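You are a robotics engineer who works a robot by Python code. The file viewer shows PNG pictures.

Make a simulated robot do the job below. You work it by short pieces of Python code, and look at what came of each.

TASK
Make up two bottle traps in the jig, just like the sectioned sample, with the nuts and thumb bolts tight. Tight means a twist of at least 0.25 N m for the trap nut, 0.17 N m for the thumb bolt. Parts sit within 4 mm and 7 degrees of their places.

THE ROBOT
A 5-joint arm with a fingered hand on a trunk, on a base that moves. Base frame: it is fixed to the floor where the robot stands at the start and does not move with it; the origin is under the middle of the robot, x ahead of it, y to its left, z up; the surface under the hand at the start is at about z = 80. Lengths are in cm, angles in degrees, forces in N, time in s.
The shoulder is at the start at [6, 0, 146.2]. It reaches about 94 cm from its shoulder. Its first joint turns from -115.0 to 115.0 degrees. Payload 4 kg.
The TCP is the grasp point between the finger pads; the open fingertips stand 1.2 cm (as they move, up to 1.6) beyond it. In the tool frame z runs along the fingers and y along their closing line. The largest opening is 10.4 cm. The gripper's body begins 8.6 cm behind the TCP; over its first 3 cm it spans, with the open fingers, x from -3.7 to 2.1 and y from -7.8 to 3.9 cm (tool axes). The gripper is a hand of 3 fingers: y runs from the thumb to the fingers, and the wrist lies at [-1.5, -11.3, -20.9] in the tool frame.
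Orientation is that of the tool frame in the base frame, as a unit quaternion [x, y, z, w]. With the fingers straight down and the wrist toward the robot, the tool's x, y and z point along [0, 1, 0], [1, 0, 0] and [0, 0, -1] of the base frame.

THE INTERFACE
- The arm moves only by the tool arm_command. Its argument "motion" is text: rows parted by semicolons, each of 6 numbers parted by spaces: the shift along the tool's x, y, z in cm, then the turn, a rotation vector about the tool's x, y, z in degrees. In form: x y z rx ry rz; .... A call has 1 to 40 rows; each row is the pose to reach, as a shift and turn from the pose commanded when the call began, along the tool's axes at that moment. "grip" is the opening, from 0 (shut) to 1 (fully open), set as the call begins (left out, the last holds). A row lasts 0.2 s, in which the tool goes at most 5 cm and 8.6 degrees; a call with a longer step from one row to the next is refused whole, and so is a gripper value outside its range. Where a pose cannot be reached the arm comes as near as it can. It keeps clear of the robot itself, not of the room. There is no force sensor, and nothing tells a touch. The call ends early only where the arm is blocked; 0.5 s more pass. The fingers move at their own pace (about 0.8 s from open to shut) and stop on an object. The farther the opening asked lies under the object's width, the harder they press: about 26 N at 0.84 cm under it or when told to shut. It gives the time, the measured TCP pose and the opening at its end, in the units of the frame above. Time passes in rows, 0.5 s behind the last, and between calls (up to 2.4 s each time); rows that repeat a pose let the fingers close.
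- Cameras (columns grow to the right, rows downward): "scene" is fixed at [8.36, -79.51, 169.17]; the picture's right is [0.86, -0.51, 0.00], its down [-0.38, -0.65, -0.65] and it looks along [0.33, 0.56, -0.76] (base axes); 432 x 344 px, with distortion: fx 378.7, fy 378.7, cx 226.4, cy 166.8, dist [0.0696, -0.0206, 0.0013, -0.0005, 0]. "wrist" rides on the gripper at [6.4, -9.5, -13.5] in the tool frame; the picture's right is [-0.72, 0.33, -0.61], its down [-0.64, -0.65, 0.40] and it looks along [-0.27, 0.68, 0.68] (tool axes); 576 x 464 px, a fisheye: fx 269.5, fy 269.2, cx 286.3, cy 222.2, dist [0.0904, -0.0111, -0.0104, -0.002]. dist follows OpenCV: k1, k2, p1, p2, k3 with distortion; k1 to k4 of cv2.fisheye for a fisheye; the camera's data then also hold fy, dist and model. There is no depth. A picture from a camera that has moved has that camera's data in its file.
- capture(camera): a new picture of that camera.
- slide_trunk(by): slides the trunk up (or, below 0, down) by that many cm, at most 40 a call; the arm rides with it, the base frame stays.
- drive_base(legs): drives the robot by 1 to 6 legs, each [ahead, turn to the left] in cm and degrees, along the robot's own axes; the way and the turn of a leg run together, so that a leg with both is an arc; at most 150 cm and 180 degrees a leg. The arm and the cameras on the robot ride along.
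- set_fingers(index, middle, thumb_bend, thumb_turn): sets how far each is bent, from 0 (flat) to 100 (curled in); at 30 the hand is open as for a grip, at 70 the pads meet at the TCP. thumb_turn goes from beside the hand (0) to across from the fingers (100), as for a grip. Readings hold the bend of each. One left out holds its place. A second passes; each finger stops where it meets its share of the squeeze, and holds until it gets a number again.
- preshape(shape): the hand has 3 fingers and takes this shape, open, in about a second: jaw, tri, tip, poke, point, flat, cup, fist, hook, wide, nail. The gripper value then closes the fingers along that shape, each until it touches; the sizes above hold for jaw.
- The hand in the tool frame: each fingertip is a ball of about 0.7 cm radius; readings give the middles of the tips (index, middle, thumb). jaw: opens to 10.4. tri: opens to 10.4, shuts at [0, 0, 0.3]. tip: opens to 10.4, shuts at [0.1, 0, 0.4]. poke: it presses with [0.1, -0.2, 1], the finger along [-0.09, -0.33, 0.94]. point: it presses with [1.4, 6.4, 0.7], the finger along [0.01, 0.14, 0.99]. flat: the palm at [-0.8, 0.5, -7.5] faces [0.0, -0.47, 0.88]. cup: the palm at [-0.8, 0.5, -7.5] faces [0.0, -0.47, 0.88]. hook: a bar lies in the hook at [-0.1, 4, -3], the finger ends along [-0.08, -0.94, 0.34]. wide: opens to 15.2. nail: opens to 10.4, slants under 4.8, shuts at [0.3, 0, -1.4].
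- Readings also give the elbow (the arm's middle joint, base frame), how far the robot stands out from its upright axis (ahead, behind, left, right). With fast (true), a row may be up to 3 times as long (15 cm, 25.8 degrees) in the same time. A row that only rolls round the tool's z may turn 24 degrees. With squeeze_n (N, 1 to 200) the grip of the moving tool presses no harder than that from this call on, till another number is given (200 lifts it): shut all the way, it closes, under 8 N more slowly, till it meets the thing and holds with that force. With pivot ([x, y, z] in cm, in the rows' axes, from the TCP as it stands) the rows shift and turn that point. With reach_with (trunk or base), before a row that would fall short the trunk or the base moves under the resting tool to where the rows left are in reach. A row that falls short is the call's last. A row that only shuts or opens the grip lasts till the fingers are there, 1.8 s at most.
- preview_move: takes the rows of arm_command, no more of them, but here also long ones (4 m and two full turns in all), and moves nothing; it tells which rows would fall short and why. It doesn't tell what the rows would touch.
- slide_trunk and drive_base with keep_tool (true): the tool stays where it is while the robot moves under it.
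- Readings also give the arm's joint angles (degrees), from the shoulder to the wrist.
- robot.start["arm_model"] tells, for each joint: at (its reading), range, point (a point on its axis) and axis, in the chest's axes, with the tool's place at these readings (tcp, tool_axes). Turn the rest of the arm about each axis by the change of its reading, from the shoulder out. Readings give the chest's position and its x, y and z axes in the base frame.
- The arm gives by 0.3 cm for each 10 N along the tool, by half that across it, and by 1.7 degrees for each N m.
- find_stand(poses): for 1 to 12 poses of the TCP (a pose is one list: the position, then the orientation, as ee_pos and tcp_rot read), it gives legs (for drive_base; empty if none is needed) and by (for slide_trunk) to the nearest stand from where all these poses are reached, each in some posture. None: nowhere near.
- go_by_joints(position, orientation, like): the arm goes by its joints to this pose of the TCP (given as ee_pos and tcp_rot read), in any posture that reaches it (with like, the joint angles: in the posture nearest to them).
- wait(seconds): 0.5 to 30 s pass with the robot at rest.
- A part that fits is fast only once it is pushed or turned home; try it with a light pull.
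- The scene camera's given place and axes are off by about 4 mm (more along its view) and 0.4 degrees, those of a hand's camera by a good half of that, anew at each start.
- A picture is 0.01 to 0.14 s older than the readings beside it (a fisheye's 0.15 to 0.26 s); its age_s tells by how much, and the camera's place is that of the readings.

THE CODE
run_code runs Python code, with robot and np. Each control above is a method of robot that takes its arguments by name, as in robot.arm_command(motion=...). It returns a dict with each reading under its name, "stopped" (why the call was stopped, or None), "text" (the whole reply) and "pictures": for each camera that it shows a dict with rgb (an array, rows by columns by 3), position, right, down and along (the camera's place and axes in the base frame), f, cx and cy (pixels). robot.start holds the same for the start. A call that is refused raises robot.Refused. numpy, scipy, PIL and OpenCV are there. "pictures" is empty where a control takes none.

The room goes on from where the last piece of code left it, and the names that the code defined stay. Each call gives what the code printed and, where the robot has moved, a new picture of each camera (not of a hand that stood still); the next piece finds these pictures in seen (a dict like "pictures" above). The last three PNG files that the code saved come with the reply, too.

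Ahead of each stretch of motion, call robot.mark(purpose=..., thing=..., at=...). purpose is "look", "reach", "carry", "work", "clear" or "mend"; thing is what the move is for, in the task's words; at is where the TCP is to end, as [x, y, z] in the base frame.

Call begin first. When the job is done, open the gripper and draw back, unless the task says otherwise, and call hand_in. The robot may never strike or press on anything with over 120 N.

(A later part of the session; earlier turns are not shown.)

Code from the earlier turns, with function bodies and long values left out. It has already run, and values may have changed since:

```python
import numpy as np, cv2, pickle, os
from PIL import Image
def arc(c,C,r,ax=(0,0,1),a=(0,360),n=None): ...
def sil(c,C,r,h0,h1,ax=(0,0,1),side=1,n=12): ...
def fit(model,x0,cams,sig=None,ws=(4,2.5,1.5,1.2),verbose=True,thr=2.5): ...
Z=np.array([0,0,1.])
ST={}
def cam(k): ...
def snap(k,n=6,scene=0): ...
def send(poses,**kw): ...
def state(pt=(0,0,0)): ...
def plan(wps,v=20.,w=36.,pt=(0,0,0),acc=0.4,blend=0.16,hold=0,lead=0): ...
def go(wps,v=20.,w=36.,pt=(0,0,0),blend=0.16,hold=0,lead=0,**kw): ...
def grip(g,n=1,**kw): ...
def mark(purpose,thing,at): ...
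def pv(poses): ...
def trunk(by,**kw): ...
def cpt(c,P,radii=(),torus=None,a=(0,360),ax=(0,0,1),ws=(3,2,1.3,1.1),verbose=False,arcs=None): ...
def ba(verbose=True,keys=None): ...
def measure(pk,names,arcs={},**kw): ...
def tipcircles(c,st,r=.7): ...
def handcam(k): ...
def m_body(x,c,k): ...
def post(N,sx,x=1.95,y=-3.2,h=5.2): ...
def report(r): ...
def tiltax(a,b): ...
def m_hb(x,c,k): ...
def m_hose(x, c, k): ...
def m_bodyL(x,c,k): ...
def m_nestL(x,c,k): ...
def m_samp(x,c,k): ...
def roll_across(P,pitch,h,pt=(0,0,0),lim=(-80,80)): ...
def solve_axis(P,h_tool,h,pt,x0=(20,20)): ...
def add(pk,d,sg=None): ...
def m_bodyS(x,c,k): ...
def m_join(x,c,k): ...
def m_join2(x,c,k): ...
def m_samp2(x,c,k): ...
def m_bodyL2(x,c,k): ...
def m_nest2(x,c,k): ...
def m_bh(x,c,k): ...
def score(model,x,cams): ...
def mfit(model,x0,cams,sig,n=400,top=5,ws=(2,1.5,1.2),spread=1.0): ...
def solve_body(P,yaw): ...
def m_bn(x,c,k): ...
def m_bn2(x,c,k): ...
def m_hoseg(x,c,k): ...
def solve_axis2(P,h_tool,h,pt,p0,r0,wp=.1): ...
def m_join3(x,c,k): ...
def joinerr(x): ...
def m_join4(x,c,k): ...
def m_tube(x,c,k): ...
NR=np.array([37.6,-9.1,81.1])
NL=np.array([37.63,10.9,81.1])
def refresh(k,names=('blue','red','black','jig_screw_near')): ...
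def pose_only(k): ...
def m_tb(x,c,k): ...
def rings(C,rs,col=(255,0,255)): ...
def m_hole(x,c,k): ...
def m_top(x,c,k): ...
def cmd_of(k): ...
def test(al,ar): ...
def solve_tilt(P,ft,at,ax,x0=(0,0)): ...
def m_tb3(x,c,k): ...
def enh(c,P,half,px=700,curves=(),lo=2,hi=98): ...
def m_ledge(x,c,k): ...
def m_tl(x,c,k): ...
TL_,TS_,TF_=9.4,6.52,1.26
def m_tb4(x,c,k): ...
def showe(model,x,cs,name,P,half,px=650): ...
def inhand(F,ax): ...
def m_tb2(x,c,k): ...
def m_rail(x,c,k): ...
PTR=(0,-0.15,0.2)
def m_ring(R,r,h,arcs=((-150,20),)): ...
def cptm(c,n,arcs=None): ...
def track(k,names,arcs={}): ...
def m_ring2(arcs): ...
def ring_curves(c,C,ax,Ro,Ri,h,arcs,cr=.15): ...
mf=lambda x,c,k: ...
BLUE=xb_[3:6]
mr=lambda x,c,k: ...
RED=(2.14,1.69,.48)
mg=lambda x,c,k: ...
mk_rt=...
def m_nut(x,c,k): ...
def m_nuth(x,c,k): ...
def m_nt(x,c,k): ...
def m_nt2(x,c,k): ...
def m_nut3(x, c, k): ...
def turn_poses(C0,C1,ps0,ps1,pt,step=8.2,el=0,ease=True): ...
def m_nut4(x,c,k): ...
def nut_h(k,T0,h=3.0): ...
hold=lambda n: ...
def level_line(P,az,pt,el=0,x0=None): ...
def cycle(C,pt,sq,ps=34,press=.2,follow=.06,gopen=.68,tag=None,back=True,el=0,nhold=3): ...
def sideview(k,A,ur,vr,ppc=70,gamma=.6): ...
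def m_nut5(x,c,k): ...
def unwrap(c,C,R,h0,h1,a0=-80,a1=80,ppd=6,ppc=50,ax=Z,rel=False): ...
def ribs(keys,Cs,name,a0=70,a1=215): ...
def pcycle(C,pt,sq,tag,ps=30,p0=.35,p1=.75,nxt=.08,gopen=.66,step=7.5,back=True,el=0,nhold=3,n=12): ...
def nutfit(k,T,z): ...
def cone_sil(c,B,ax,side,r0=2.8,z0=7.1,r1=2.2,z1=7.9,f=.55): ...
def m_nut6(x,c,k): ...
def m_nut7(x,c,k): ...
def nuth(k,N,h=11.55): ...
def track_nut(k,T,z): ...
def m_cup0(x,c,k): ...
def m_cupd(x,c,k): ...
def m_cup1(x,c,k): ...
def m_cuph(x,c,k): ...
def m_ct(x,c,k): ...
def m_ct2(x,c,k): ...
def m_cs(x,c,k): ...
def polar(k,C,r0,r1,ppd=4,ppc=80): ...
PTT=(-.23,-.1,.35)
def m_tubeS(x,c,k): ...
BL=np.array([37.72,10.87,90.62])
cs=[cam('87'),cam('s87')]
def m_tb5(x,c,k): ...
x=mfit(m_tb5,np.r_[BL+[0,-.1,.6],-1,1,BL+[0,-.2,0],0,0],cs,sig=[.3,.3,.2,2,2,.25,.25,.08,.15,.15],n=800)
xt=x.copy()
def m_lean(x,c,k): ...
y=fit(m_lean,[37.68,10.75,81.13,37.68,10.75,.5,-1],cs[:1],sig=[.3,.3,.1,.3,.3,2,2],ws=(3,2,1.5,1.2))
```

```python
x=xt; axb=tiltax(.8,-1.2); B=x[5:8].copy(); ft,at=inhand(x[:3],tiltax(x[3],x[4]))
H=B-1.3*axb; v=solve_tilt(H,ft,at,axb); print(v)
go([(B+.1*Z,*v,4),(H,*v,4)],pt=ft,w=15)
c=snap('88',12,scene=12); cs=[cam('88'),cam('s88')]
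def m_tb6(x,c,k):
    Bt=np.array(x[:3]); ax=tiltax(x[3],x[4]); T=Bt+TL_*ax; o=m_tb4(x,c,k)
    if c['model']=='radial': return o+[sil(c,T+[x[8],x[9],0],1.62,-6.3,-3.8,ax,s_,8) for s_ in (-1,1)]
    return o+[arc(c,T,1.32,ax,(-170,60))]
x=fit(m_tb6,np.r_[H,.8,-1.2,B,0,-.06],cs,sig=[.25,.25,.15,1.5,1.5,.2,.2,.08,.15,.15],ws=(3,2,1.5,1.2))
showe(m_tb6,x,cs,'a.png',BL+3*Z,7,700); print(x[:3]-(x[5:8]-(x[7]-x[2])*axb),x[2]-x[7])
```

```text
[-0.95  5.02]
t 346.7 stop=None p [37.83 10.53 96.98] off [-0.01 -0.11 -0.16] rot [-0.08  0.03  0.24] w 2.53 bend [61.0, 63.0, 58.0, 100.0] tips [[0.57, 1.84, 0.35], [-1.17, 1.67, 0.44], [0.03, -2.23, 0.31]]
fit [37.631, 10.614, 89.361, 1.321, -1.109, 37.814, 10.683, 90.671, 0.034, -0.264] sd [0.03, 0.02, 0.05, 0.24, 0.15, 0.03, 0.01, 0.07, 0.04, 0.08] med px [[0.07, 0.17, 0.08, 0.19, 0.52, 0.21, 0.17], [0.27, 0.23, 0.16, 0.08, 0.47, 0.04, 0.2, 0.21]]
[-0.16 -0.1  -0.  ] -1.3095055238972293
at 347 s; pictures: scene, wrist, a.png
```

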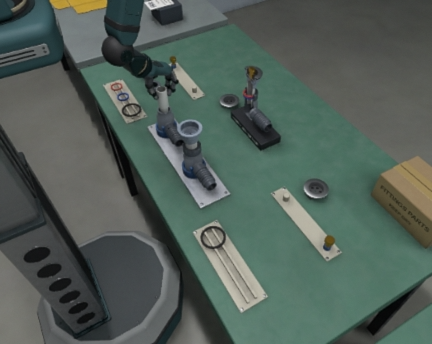

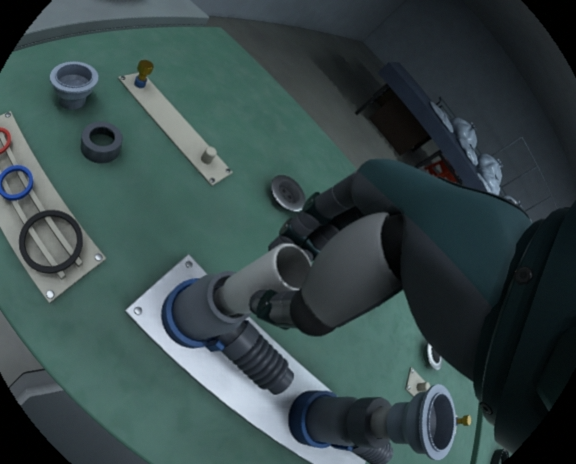

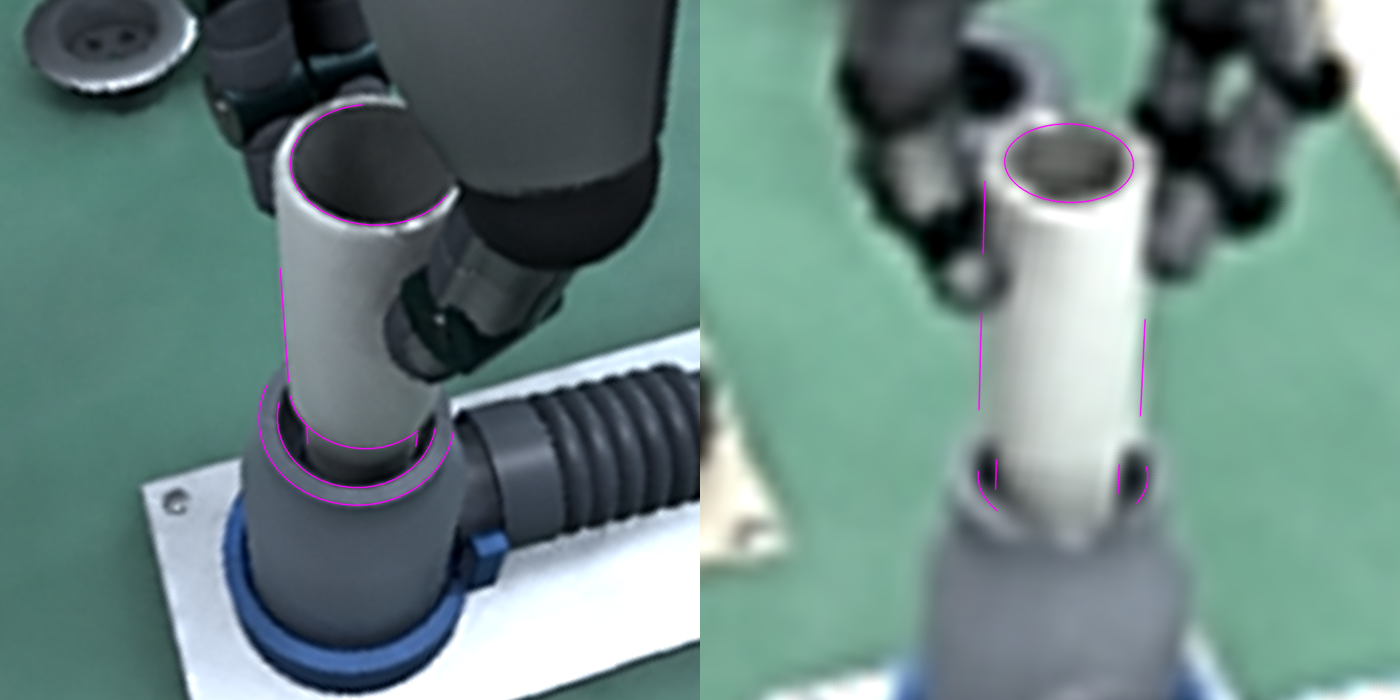

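```python
H=H+[.15,.09,0]
go([(H,*v,1),(H-1.0*axb,*v,2)],pt=ft,w=15)
c=snap('89',10,scene=10); cs=[cam('89'),cam('s89')]
x=fit(m_tb6,np.r_[H-1.0*axb,1.3,-1.2,B,0,-.15],cs,sig=[.25,.25,.3,1.5,1.5,.2,.2,.08,.15,.15],ws=(3,2,1.5,1.2))
print(x[:3]-(x[5:8]-(x[7]-x[2])*axb),x[2]-x[7])
```

```text
t 348.3 stop=None p [38.   10.75 96.02] off [ 0.02 -0.   -0.12] rot [-0.06 -0.13  0.17] w 2.53 bend [61.0, 63.0, 58.0, 100.0] tips [[0.57, 1.84, 0.35], [-1.17, 1.67, 0.44], [0.03, -2.23, 0.31]]
fit [38.035, 10.83, 88.288, 0.671, -1.396, 37.766, 10.786, 90.678, -0.113, -0.164] sd [0.05, 0.03, 0.06, 0.31, 0.25, 0.03, 0.01, 0.07, 0.04, 0.09] med px [[0.06, 0.4, 0.08, 0.19, None, None, 0.43], [0.37, 0.36, 0.51, 0.24, 0.31, 0.44, 0.14, 0.14]]
[ 0.3  -0.01 -0.  ] -2.390082934164937
at 348 s; pictures: scene, wrist
```

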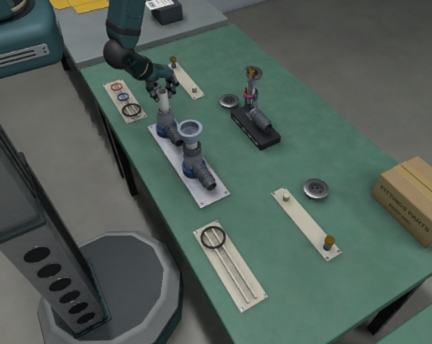

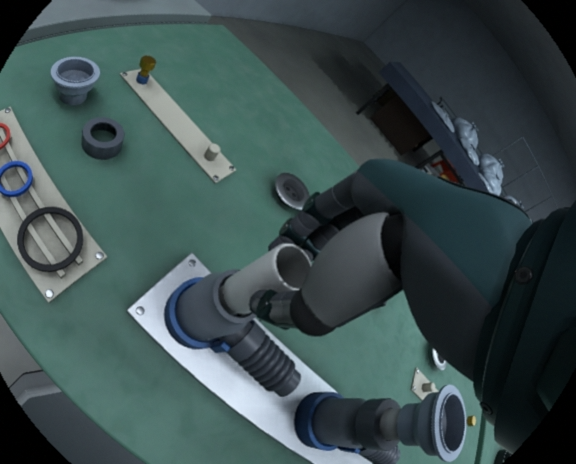

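```python
def m_tb7(x,c,k):
    Bt=np.array(x[:3]); ax=tiltax(x[3],x[4]); B=np.array(x[5:8]); T=Bt+TL_*ax
    if c['model']=='radial':
        o=np.array([x[8],x[9],0]); return [arc(c,T+o,1.25,ax),sil(c,T+o,1.62,-6.0,-3.8,ax,-1,8),sil(c,T+o,1.62,-6.0,-3.8,ax,1,8),sil(c,B+o,2.8,-5.5,-2.8,axb,-1,6),sil(c,B+o,2.8,-5.5,-2.8,axb,1,6)]
    return [arc(c,T,1.32,ax,(-170,60)),sil(c,T,1.6,-6.3,-1.5,ax,-1,16),arc(c,T-TS_*ax,1.6,ax,(-75,55)),arc(c,B,2.2,a=(-110,80)),arc(c,B,1.79,a=(-70,60))]
x=fit(m_tb7,np.r_[H-1.0*axb-[.15,.05,0],1.3,-1.2,B,0,-.15],cs,sig=[.2,.2,.2,1.5,1.5,.2,.2,.08,.15,.15],ws=(2,1.5,1.2))
print(x[:3]+2.88*tiltax(x[3],x[4])-x[5:8]); showe(m_tb7,x,cs,'a.png',BL+2*Z,6,700)
```

```text
fit [37.823, 10.568, 88.394, 0.534, -0.797, 37.779, 10.777, 90.643, 0.022, -0.18] sd [0.05, 0.06, 0.07, 0.36, 0.36, 0.03, 0.02, 0.07, 0.04, 0.1] med px [[0.54, None, 0.44, 0.18, 0.13], [0.33, 0.13, 0.12, 0.26, 0.18]]
[ 0.07 -0.25  0.63]
at 348 s; pictures: a.png
```

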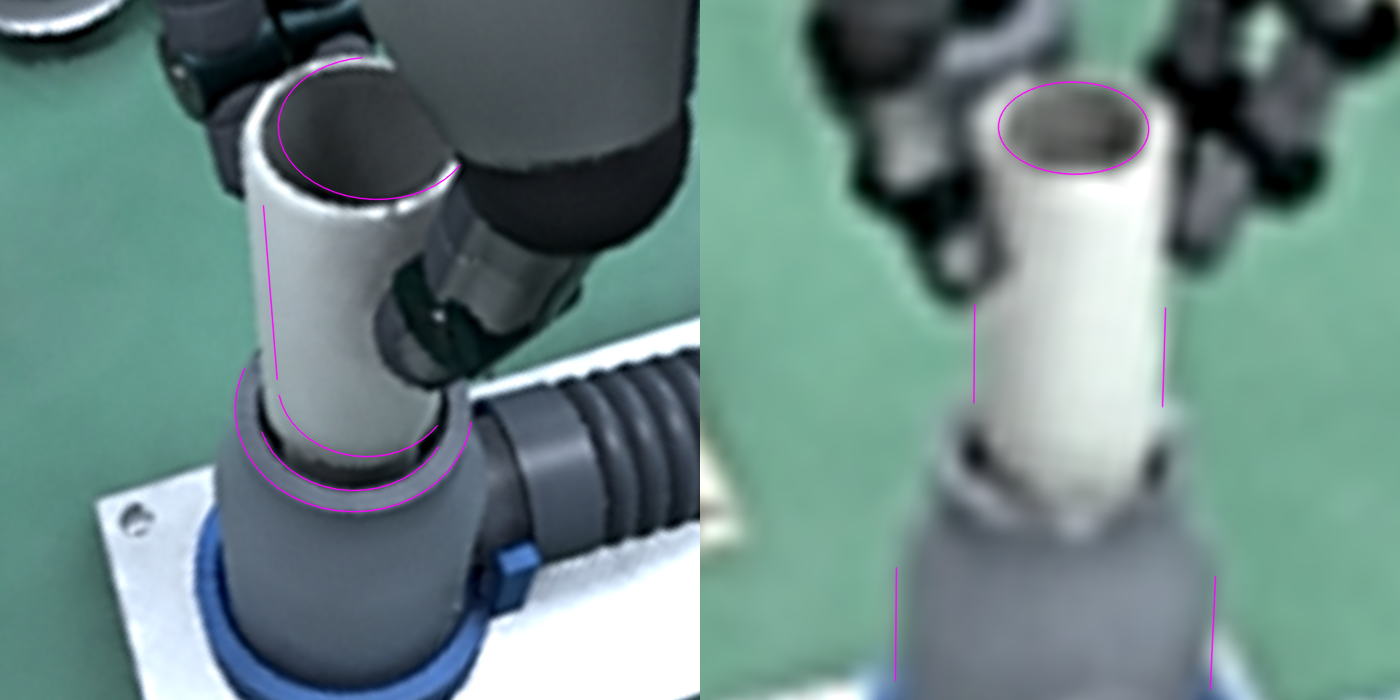

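```python
x=mfit(m_tb7,np.r_[37.95,10.8,88.3,1.,-1.2,37.77,10.78,90.66,-.05,-.15],cs,sig=[.2,.2,.15,1.5,1.5,.1,.1,.08,.15,.15],n=600)
print(x[:3]+2.88*tiltax(x[3],x[4])-x[5:8]); showe(m_tb7,x,cs,'a.png',BL+2*Z,6,700)
```

```text
fit [37.716, 10.862, 88.284, 1.336, -1.109, 37.771, 10.78, 90.658, 0.072, -0.271] sd [0.04, 0.03, 0.06, 0.26, 0.2, 0.03, 0.02, 0.07, 0.04, 0.09] med px [[0.15, 0.12, 0.27, 0.17, 0.09], [0.33, 0.25, 0.09, 0.14, 0.27]]
[0.01 0.03 0.51]
at 348 s; pictures: a.png
```

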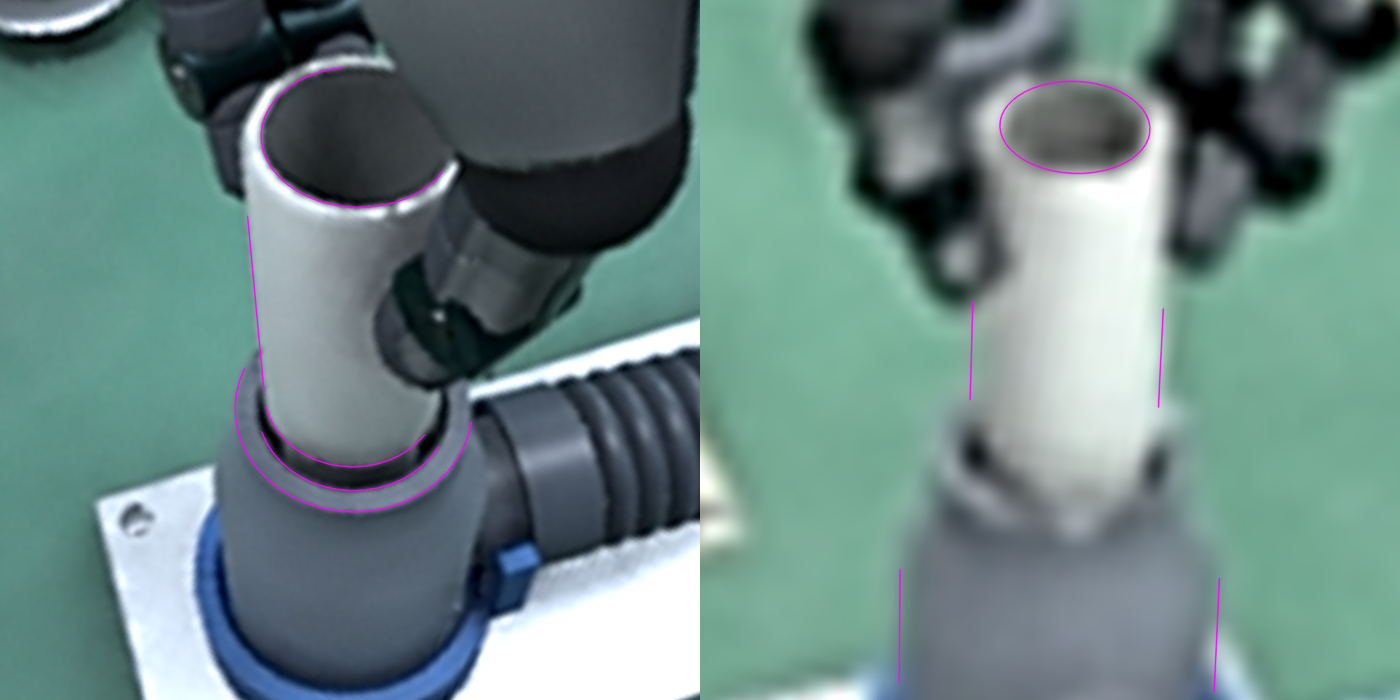

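```python
Hn=H-1.0*axb; v2=solve_tilt(Hn,ft,at,Z,v); sh=np.array([-.12,.15,0])+np.r_[2.4*axb[:2],0]
go([(Hn-1.65*Z+sh,*v2,3)],pt=ft,w=15,grip=0,squeeze_n=20)
mark('work','dip tube',[37.7,10.9,93.6])
go([(Hn-2.85*Z+sh,*v2,2)],pt=ft,w=15,hold=1)
c=snap('90',10,scene=10); cs=[cam('90'),cam('s90')]
def m_tb8(x,c,k):
    o=m_tb7(x,c,k); Bt=np.array(x[:3]); ax=tiltax(x[3],x[4]); T=Bt+TL_*ax
    if c['model']=='radial': return [o[0]]+[sil(c,T+[x[8],x[9],0],1.62,-4.3,-3,ax,s_,6) for s_ in (-1,1)]+o[3:]
    return [o[0],sil(c,T,1.6,-4.5,-1.5,ax,-1,12),arc(c,np.array(x[5:8]),2.2,a=(-110,20))]
x=mfit(m_tb8,np.r_[37.65,10.9,86.25,0,0,37.65,10.9,90.66,0,-.15],cs,sig=[.2,.2,.15,1.5,1.5,.15,.15,.08,.15,.15],n=600)
print('top over mouth',x[:3]+9.4*tiltax(x[3],x[4])-x[5:8]); showe(m_tb8,x,cs,'a.png',BL+2*Z,6,700)
```

```text
t 349.6 stop=None p [37.69 10.88 94.44] off [-0.08 -0.13 -0.04] rot [-0.11 -0.15  0.12] w 2.42 bend [62.0, 63.0, 59.0, 100.0] tips [[0.69, 1.72, 0.45], [-1.04, 1.62, 0.44], [0.12, -2.07, 0.25]]
t 351.3 stop=None p [37.85 10.96 93.71] off [ 0.08 -0.05  0.43] rot [ 0.07 -0.29  0.05] w 2.42 bend [62.0, 64.0, 59.0, 100.0] tips [[0.59, 1.78, 0.27], [-1.1, 1.6, 0.24], [0.12, -2.07, 0.25]]
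fit [37.688, 10.743, 86.283, 0.351, 0.069, 37.718, 10.732, 90.675, 0.057, -0.156] sd [0.11, 0.04, 0.06, 0.52, 0.28, 0.04, 0.02, 0.07, 0.05, 0.09] med px [[0.07, 0.13, 0.07], [0.19, 0.42, 0.43, 0.06, 0.16]]
top over mouth [0.03 0.02 5.01]
at 351 s; pictures: scene, wrist, a.png
```

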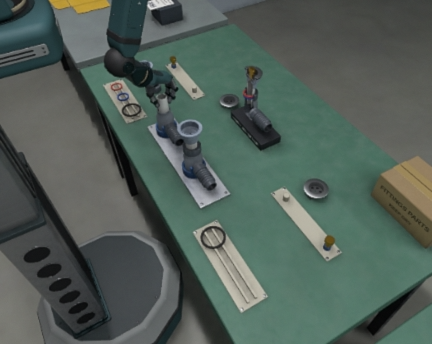

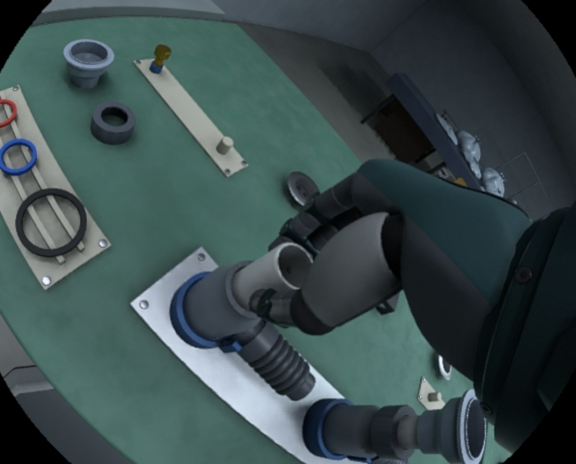

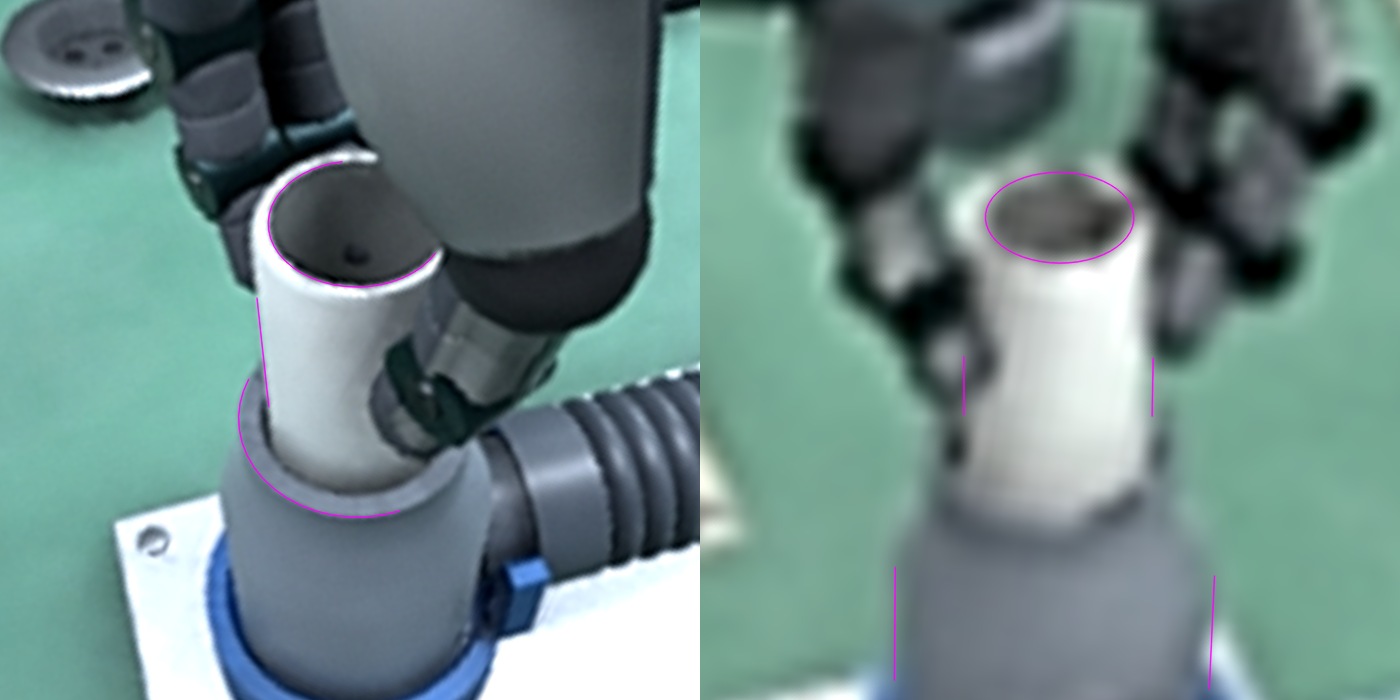

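```python
go([(Hn-1.6*Z+sh,*v2,2)],pt=ft,w=15,grip=0,squeeze_n=3,lead=1)
c=snap('91',10,scene=10); cs=[cam('91'),cam('s91')]
x=mfit(m_tb8,np.r_[37.68,10.8,86.5,0,0,37.7,10.78,90.7,0,-.15],cs,sig=[.2,.2,.3,1.5,1.5,.15,.15,.2,.15,.15],n=800)
print('top over mouth',x[:3]+9.4*tiltax(x[3],x[4])-x[5:8]); showe(m_tb8,x,cs,'a.png',BL+2*Z,6,700)
```

```text
t 353.0 stop=None p [37.93 11.1  94.45] off [ 0.16  0.09 -0.08] rot [-0.02 -0.22  0.16] w 2.55 bend [61.0, 63.0, 59.0, 100.0] tips [[0.6, 1.85, 0.37], [-1.12, 1.65, 0.31], [0.1, -2.29, 0.29]]
fit [37.714, 10.705, 87.081, -0.299, 0.552, 37.747, 10.696, 90.724, 0.029, -0.158] sd [0.11, 0.04, 0.06, 0.52, 0.28, 0.07, 0.02, 0.12, 0.05, 0.1] med px [[0.1, 0.04, 0.07], [0.25, 0.21, 0.16, 0.14, 0.18]]
top over mouth [-0.08  0.1   5.76]
at 353 s; pictures: scene, wrist, a.png
```

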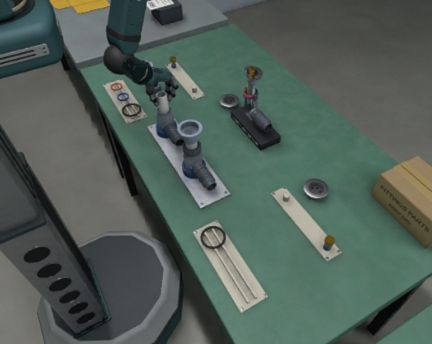

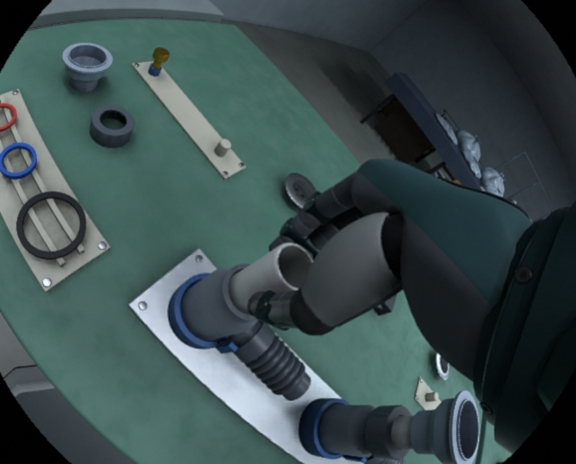

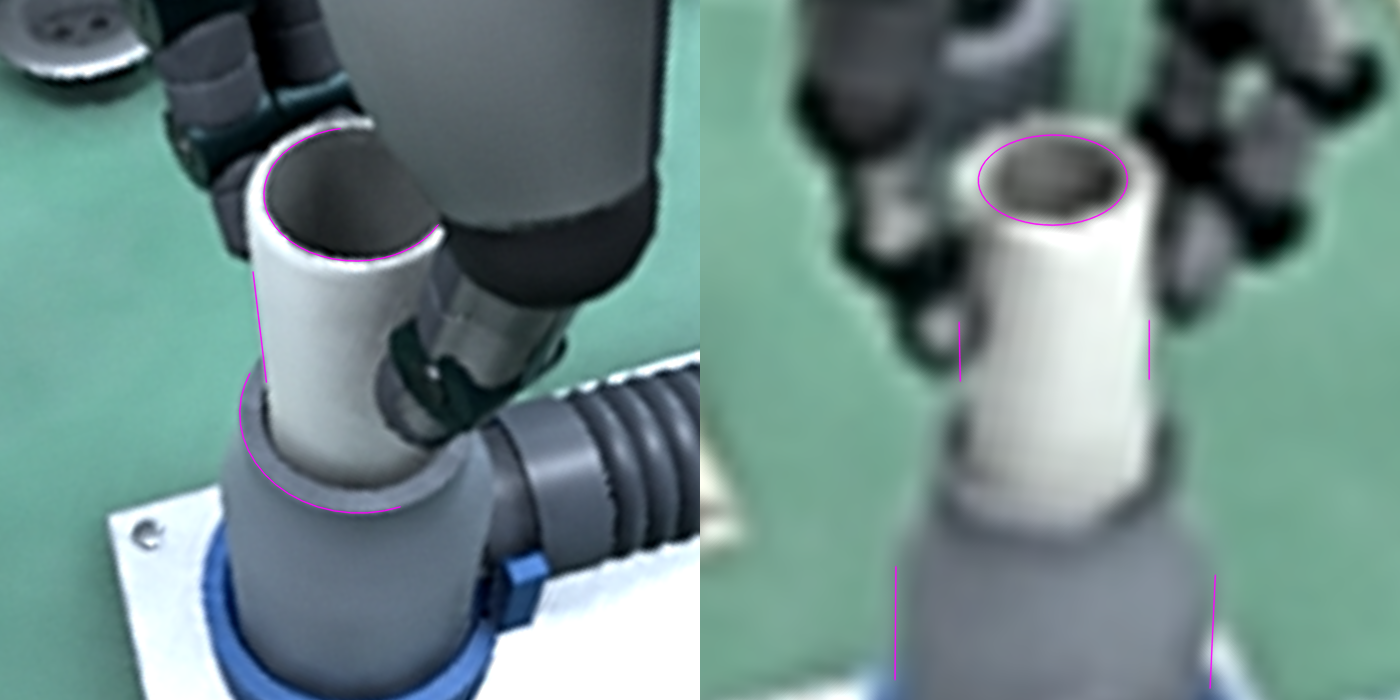

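```python
print(BLUE,RED,PTR, globals().get('BLACK'))
mark('carry','dip tube',[37.7,10.9,93.7])
go([(Hn-2.4*Z+sh,*v2,3)],pt=ft,w=15)
mark('clear','dip tube',[36.5,16,98.5])
s=state(PTT)
go([((s[0],s[1],97.3),*v2,10),((36.5,16,97.5),0,8)],pt=PTT,lead=1,grip=.55)
robot.preshape(shape='tip')
PB=np.array([31.22,35.0,81.36]); v=level_line(PB,34,PTR); print(v)
mark('reach','blue ring',PB)
go([((32.5,29,90),*v*.8),(PB+2.3*Z,*v,14)],pt=PTR,grip=.6)
c=snap('92',10,scene=10); cs=[cam('92'),cam('s92')]
def mk_r(dim,a=(-200,60)):
    return lambda x,c,k: ring_curves(c,np.array(x[:3]),Z,*dim,(a,))
x=mfit(mk_r(BLUE),PB,cs[:1],sig=[.3,.3,.03],n=200)
showe(mk_r(BLUE),x,cs,'a.png',PB,5,700)
```

```text
[2.15 1.66 0.62] (2.14, 1.69, 0.48) (0, -0.15, 0.2) None
t 354.3 stop=None p [37.73 11.08 93.7 ] off [-0.04  0.07 -0.03] rot [ 0.12 -0.04 -0.02] w 2.55 bend [61.0, 63.0, 59.0, 100.0] tips [[0.6, 1.85, 0.37], [-1.12, 1.65, 0.31], [0.1, -2.29, 0.29]]
t 357.2 stop=None p [36.62 16.19 97.89] off [ 0.09 -0.03  0.02] rot [ 0.08  0.04 -0.19] w 5.79 bend [48.0, 48.0, 47.0, 100.0] tips [[0.61, 3.47, 0.41], [-1.14, 3.63, 0.43], [-0.04, -3.73, 0.39]]
[-1.9  20.98]
t 360.7 stop=None p [31.41 35.   83.66] off [ 0.04 -0.05 -0.19] rot [-0.22  0.15 -0.2 ] w 6.32 bend [46.0, 93.0, 45.0, 100.0] tips [[-0.02, 3.8, 0.45], [-0.91, -0.4, -4.66], [0.02, -3.92, 0.29]]
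fit [31.093, 34.94, 81.37] sd [0.02, 0.01, 0.03] med px [[0.22, 0.18]]
at 361 s; pictures: scene, wrist, a.png
```

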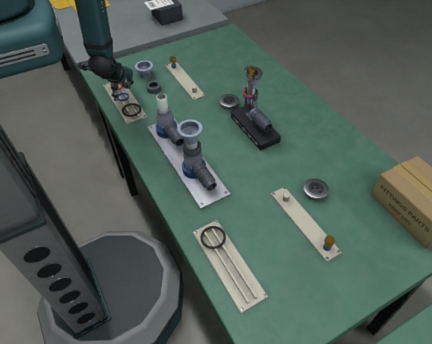

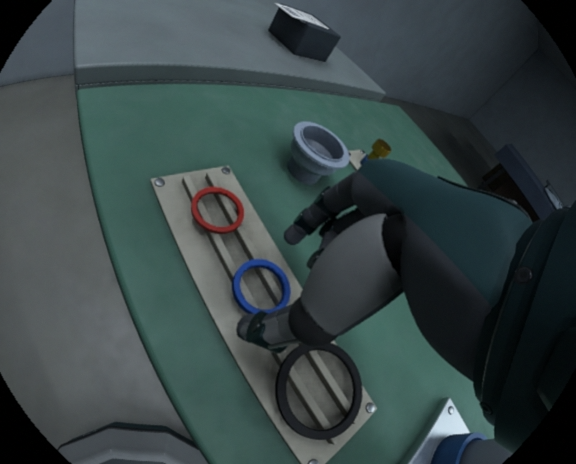

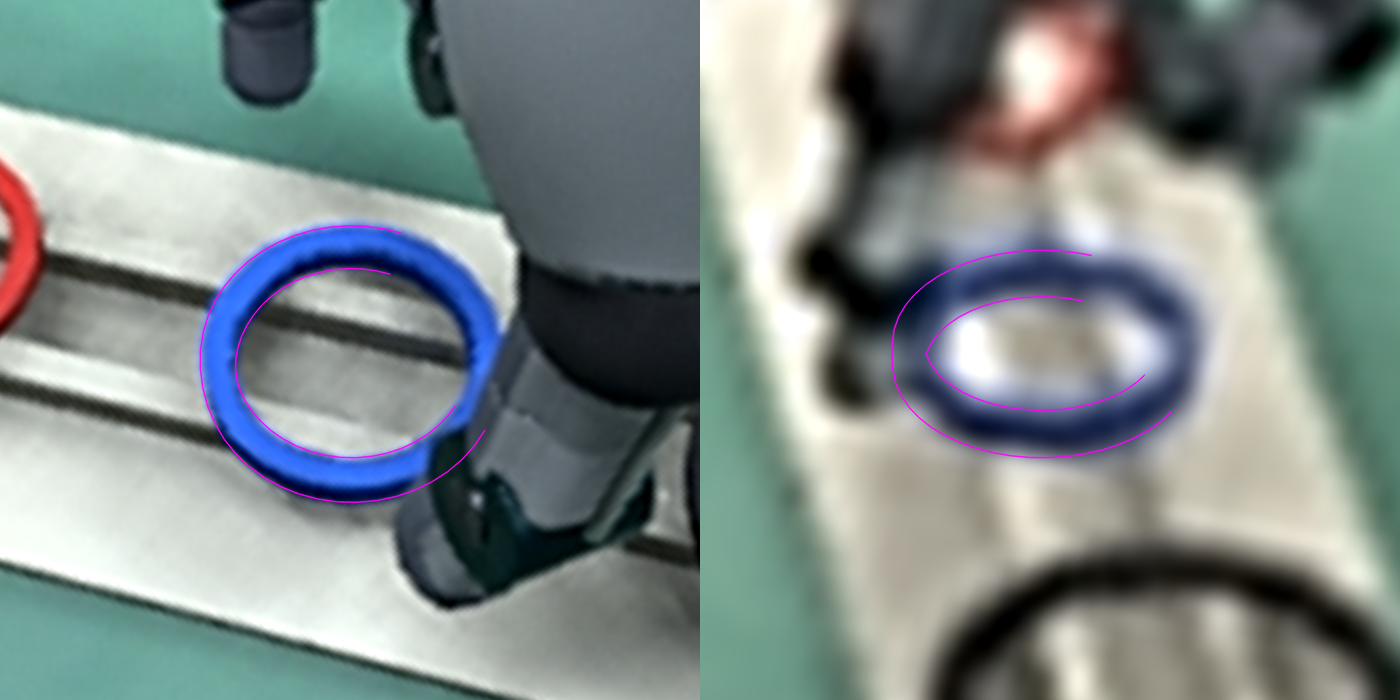

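```python
G=np.array([31.1,34.97,81.44]); v=level_line(G,34,PTR)
go([(G,*v,5)],pt=PTR,grip=.56)
grip(0,n=6,squeeze_n=5)
c=snap('93',10); cs=[cam('93')]
def mk_rh(dim,a=(-190,30)):
    return lambda x,c,k: ring_curves(c,np.array(x[:3]),tiltax(x[3],x[4]),*dim,(a,))
x=fit(mk_rh(BLUE),np.r_[G,0,0],cs,sig=[.3,.3,.2,4,4]); showe(mk_rh(BLUE),x,cs,'a.png',G,5,700); print(ST['R'].T@(x[:3]-ST['p']))
```

```text
t 362.5 stop=None p [31.16 34.97 81.52] off [-0.09 -0.05 -0.11] rot [-0.21  0.2  -0.04] w 5.87 bend [47.0, 93.0, 48.0, 100.0] tips [[0.06, 3.52, 0.4], [-0.91, -0.4, -4.66], [0.04, -3.69, 0.36]]
t 364.2 stop=None p [31.13 34.96 81.54] off [-0.12 -0.06 -0.09] rot [-0.21  0.2  -0.04] w 3.55 bend [57.0, 96.0, 55.0, 100.0] tips [[0.05, 2.46, 0.42], [-0.91, -0.41, -5.19], [-0.01, -2.86, 0.34]]
fit [31.085, 34.701, 81.552, -0.204, -1.877] sd [0.08, 0.04, 0.14, 0.91, 1.09] med px [[0.17, 0.19]]
[-0.18 -0.18 -0.05]
at 364 s; pictures: scene, wrist, a.png
```

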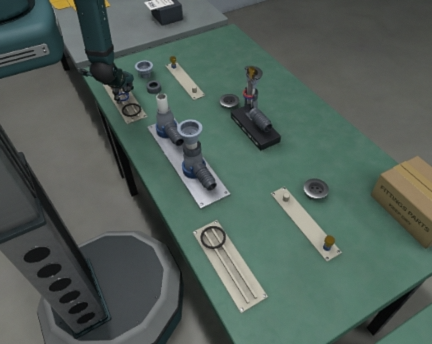

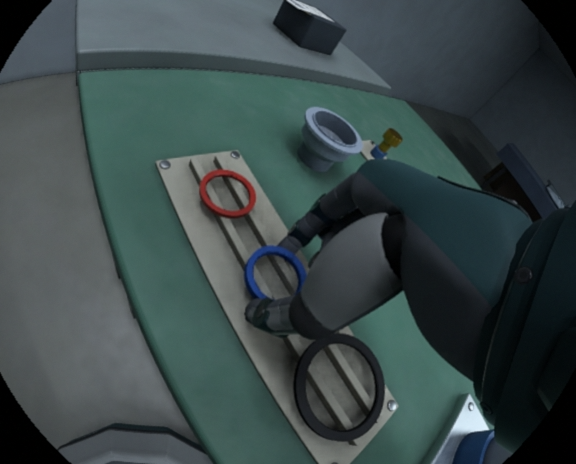

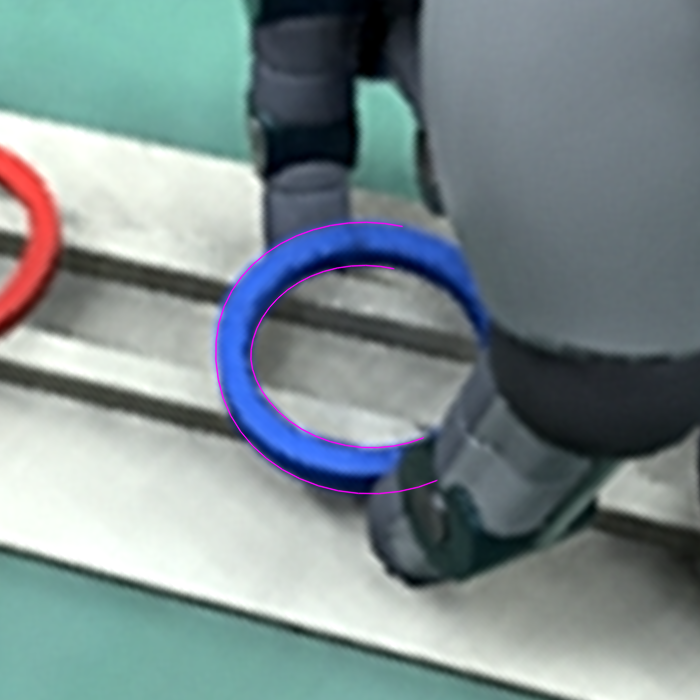

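```python
TLp=np.array([37.72,10.8,95.68]); fr=ST['R'].T@(x[:3]-ST['p'])
mark('carry','blue ring',TLp-2*Z)
go([(G+3*Z,*v,12),((34.5,22,95.5),*v),(TLp+[-.5,2,1.9],*v),(TLp+1.05*Z,*v,7)],pt=fr,v=22)
c=snap('94',12,scene=12); cs=[cam('94'),cam('s94')]
m=mk_rt(BLUE); x=mfit(m,np.r_[TLp+1.05*Z,0,0,TLp,0,-.1],cs,sig=[.25,.25,.2,4,4,.2,.2,.06,.15,.15],n=600)
showe(m,x,cs,'a.png',TLp,5,700); print(x[:3]-x[5:8])
```

```text
t 367.2 stop=None p [37.71 10.96 96.49] off [-0.2  -0.02 -0.23] rot [ 0.02 -0.01  0.15] w 3.66 bend [56.0, 97.0, 54.0, 100.0] tips [[0.05, 2.46, 0.42], [-0.86, -0.45, -5.43], [-0.01, -2.86, 0.34]]
fit [37.733, 10.901, 96.633, 0.016, -0.639, 37.659, 10.848, 95.676, -0.066, -0.16] sd [0.05, 0.01, 0.08, 0.64, 0.88, 0.04, 0.02, 0.05, 0.05, 0.1] med px [[0.11, 0.08, 0.11, 0.1, 0.63], [0.12, 0.33, 0.56, 0.17, 0.26, 0.07, 0.84]]
[0.07 0.05 0.96]
at 367 s; pictures: scene, wrist, a.png
```

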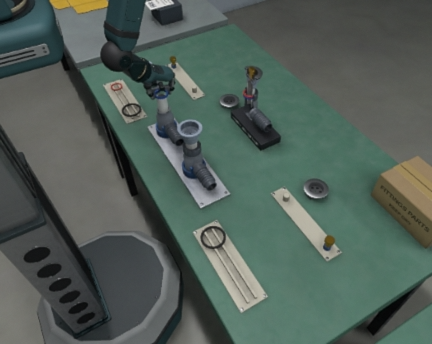

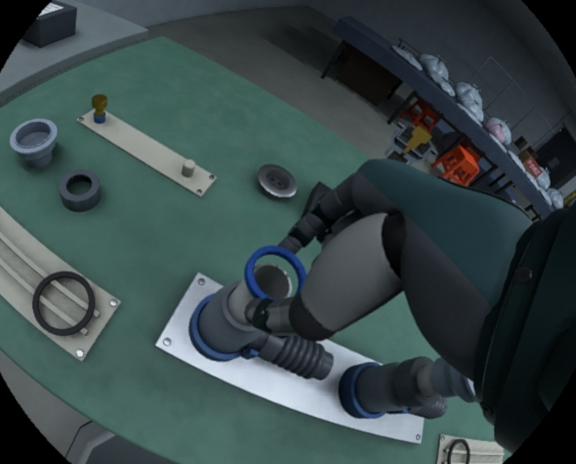

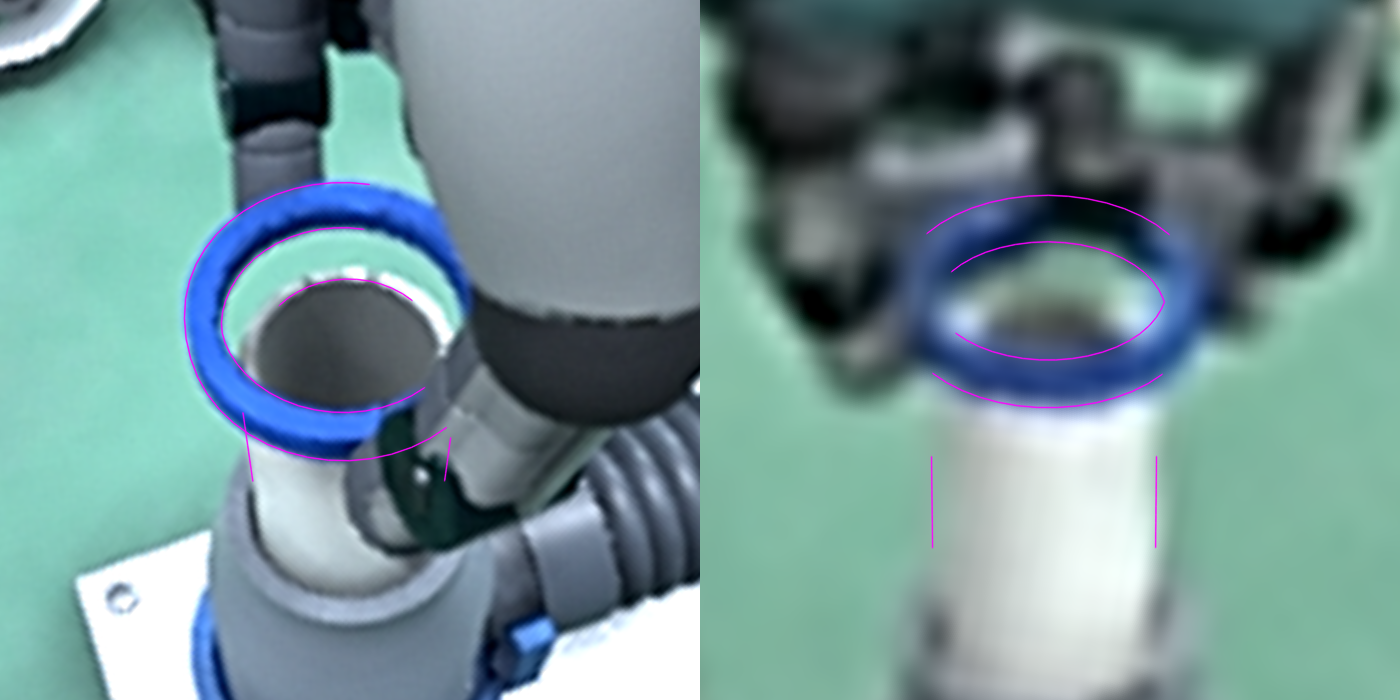

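```python
H=TLp+1.05*Z-np.r_[(x[:2]-x[5:7])*.9,0]; x94=x.copy()
go([(H-.3*Z,*v,2),(H-1.6*Z,*v,3)],pt=fr)
c=snap('95',8); cs=[cam('95')]
x=fit(mk_rh(BLUE,(-120,30)),np.r_[ST['p']+ST['R']@fr,0,0],cs,sig=[.3,.3,.3,5,5]); showe(mk_rh(BLUE,(-120,30)),x,cs,'a.png',TLp,5,700); print(ST['R'].T@(x[:3]-ST['p']),fr)
```

```text
t 368.8 stop=None p [37.75 10.98 94.93] off [-0.09  0.05 -0.19] rot [-0.06 -0.09  0.15] w 3.51 bend [56.0, 97.0, 55.0, 100.0] tips [[0.05, 2.46, 0.42], [-0.86, -0.45, -5.43], [-0.08, -2.78, 0.33]]
fit [37.604, 10.681, 94.973, 0.312, 0.501] sd [0.12, 0.03, 0.22, 1.61, 2.12] med px [[0.14, 0.19]]
[-0.29 -0.14 -0.11] [-0.18 -0.18 -0.05]
at 369 s; pictures: scene, wrist, a.png
```

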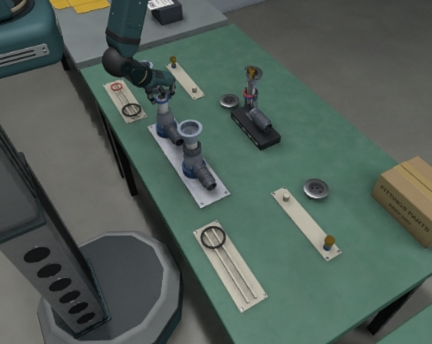

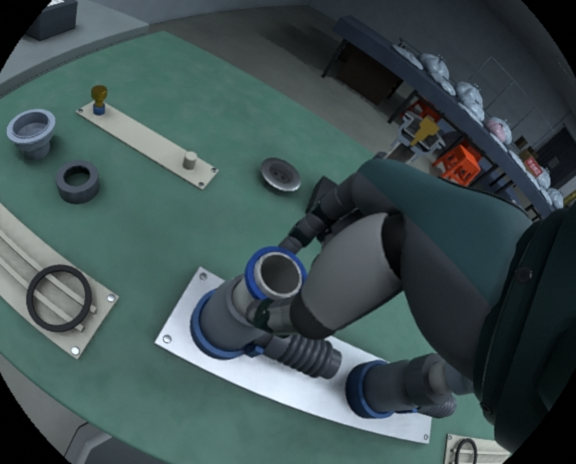

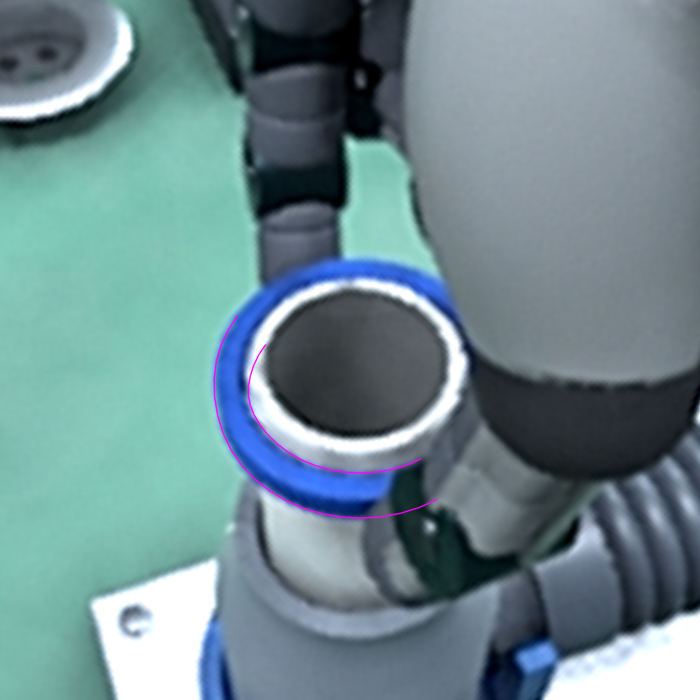

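```python
go([(H-3.0*Z,*v,5)],pt=fr)
mark('clear','blue ring',TLp+2.5*Z)
PR=np.array([31.15,41.95,81.36]); v1=level_line(PR,34,PTR); print(v1)
W=plan([(H+1.3*Z,*v,12),((36,17,97),*v),((32,35,89),*v1),(PR+2.3*Z,*v1,14)],pt=PTR,v=22,lead=2)
send(W[:5],grip=.58)
snap('96',6,scene=8)
mark('reach','red ring',PR)
send(W[5:])
c=snap('97',10); cs=[cam('97')]
x=mfit(mk_r(RED),PR-.06*Z,cs[:1],sig=[.3,.3,.03],n=200)
Image.fromarray(np.hstack([enh(cam('96'),TLp-3*Z,5,600)[1],enh(cam('s96'),TLp-3*Z,5,600)[1],enh(cs[0],PR,5,600,curves=mk_r(RED)(x,cs[0],0))[1]])).save('a.png')
```

```text
t 369.9 stop=None p [37.74 11.05 93.78] off [-0.1   0.12  0.06] rot [-0.06 -0.09  0.19] w 3.52 bend [56.0, 97.0, 55.0, 100.0] tips [[0.05, 2.46, 0.42], [-0.86, -0.45, -5.43], [0.0, -2.77, 0.31]]
[-3.31 27.33]
t 372.1 stop=None p [37.75 11.13 96.28] off [ 0.02 -0.   -0.04] rot [ 0.1  -0.1  -0.12] w 6.29 bend [46.0, 93.0, 45.0, 100.0] tips [[-0.01, 3.7, 0.38], [-0.83, -0.4, -4.67], [0.05, -3.83, 0.31]]
t 375.0 stop=None p [31.27 41.92 83.74] off [-0.04 -0.06 -0.11] rot [ 0.02 -0.09  0.01] w 6.29 bend [46.0, 93.0, 45.0, 100.0] tips [[-0.01, 3.7, 0.38], [-0.83, -0.4, -4.67], [0.05, -3.83, 0.31]]
fit [31.211, 41.846, 81.303] sd [0.02, 0.01, 0.03] med px [[0.23, 0.23]]
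at 375 s; pictures: scene, wrist, a.png
```

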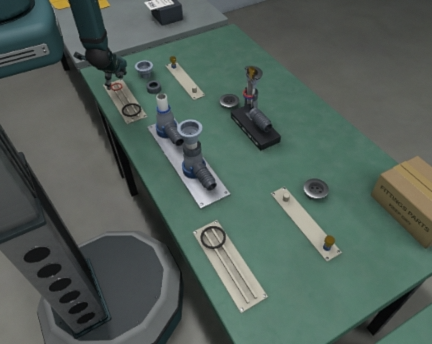

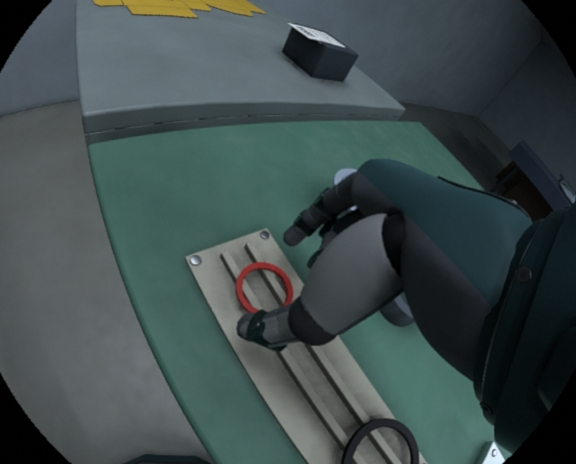

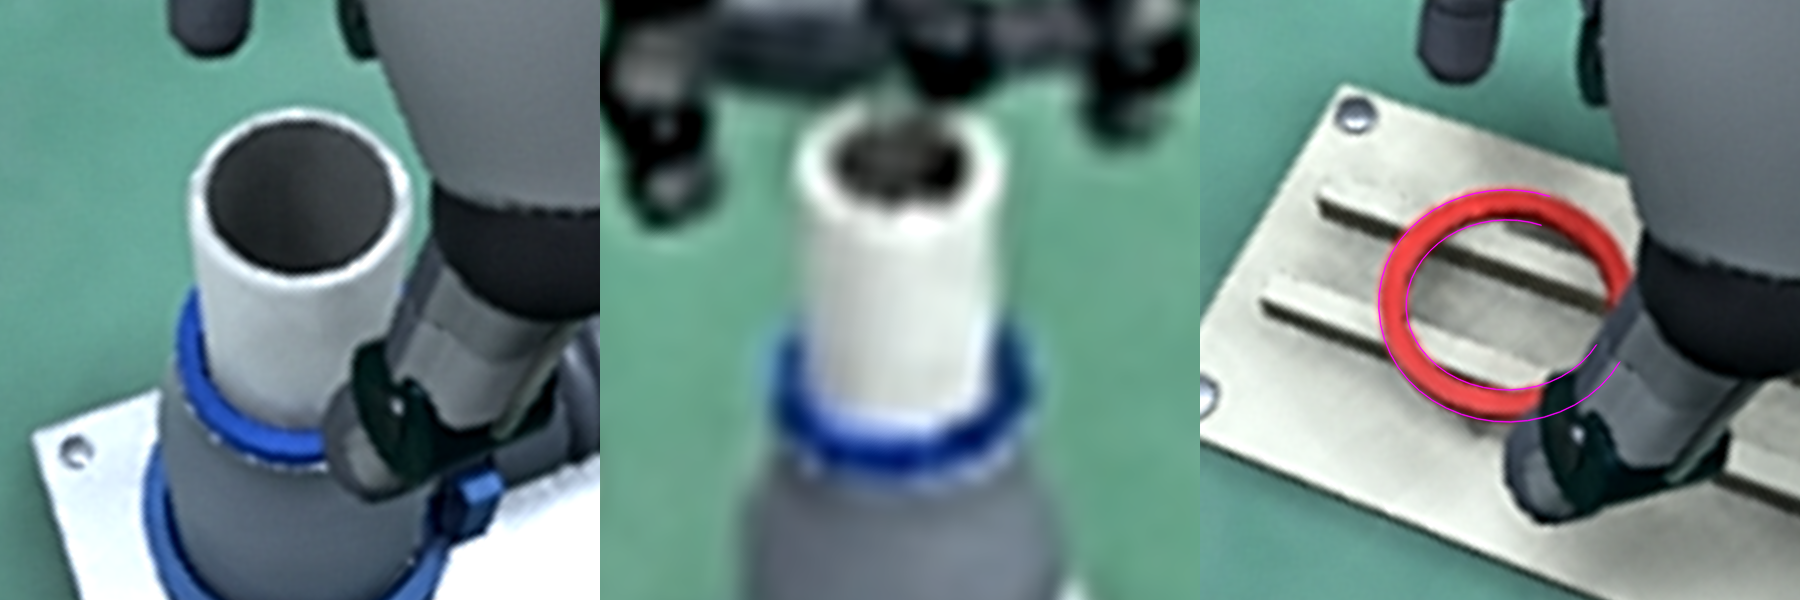

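```python
G=np.array([31.22,41.94,81.42]); v=level_line(G,34,PTR)
go([(G,*v,5)],pt=PTR,grip=.55)
grip(0,n=6,squeeze_n=5)
c=snap('98',10); cs=[cam('98')]
x=fit(mk_rh(RED),np.r_[G-.05,0,0],cs,sig=[.3,.3,.2,4,4]); showe(mk_rh(RED),x,cs,'a.png',G,5,700); print(ST['R'].T@(x[:3]-ST['p']))
```

```text
t 376.6 stop=None p [31.44 42.05 81.68] off [0.06 0.08 0.07] rot [ 0.09 -0.04  0.01] w 5.88 bend [47.0, 93.0, 47.0, 100.0] tips [[-0.01, 3.66, 0.43], [-0.83, -0.4, -4.67], [0.03, -3.74, 0.38]]
t 378.5 stop=None p [31.47 42.04 81.67] off [0.09 0.07 0.06] rot [0.04 0.11 0.03] w 3.43 bend [58.0, 96.0, 54.0, 100.0] tips [[0.06, 2.16, 0.4], [-0.87, -0.39, -5.17], [0.09, -2.99, 0.28]]
fit [31.219, 41.876, 81.419, 3.764, -0.68] sd [0.08, 0.05, 0.16, 1.07, 1.28] med px [[0.26, 0.36]]
[-0.07 -0.3   0.24]
at 379 s; pictures: scene, wrist, a.png
```

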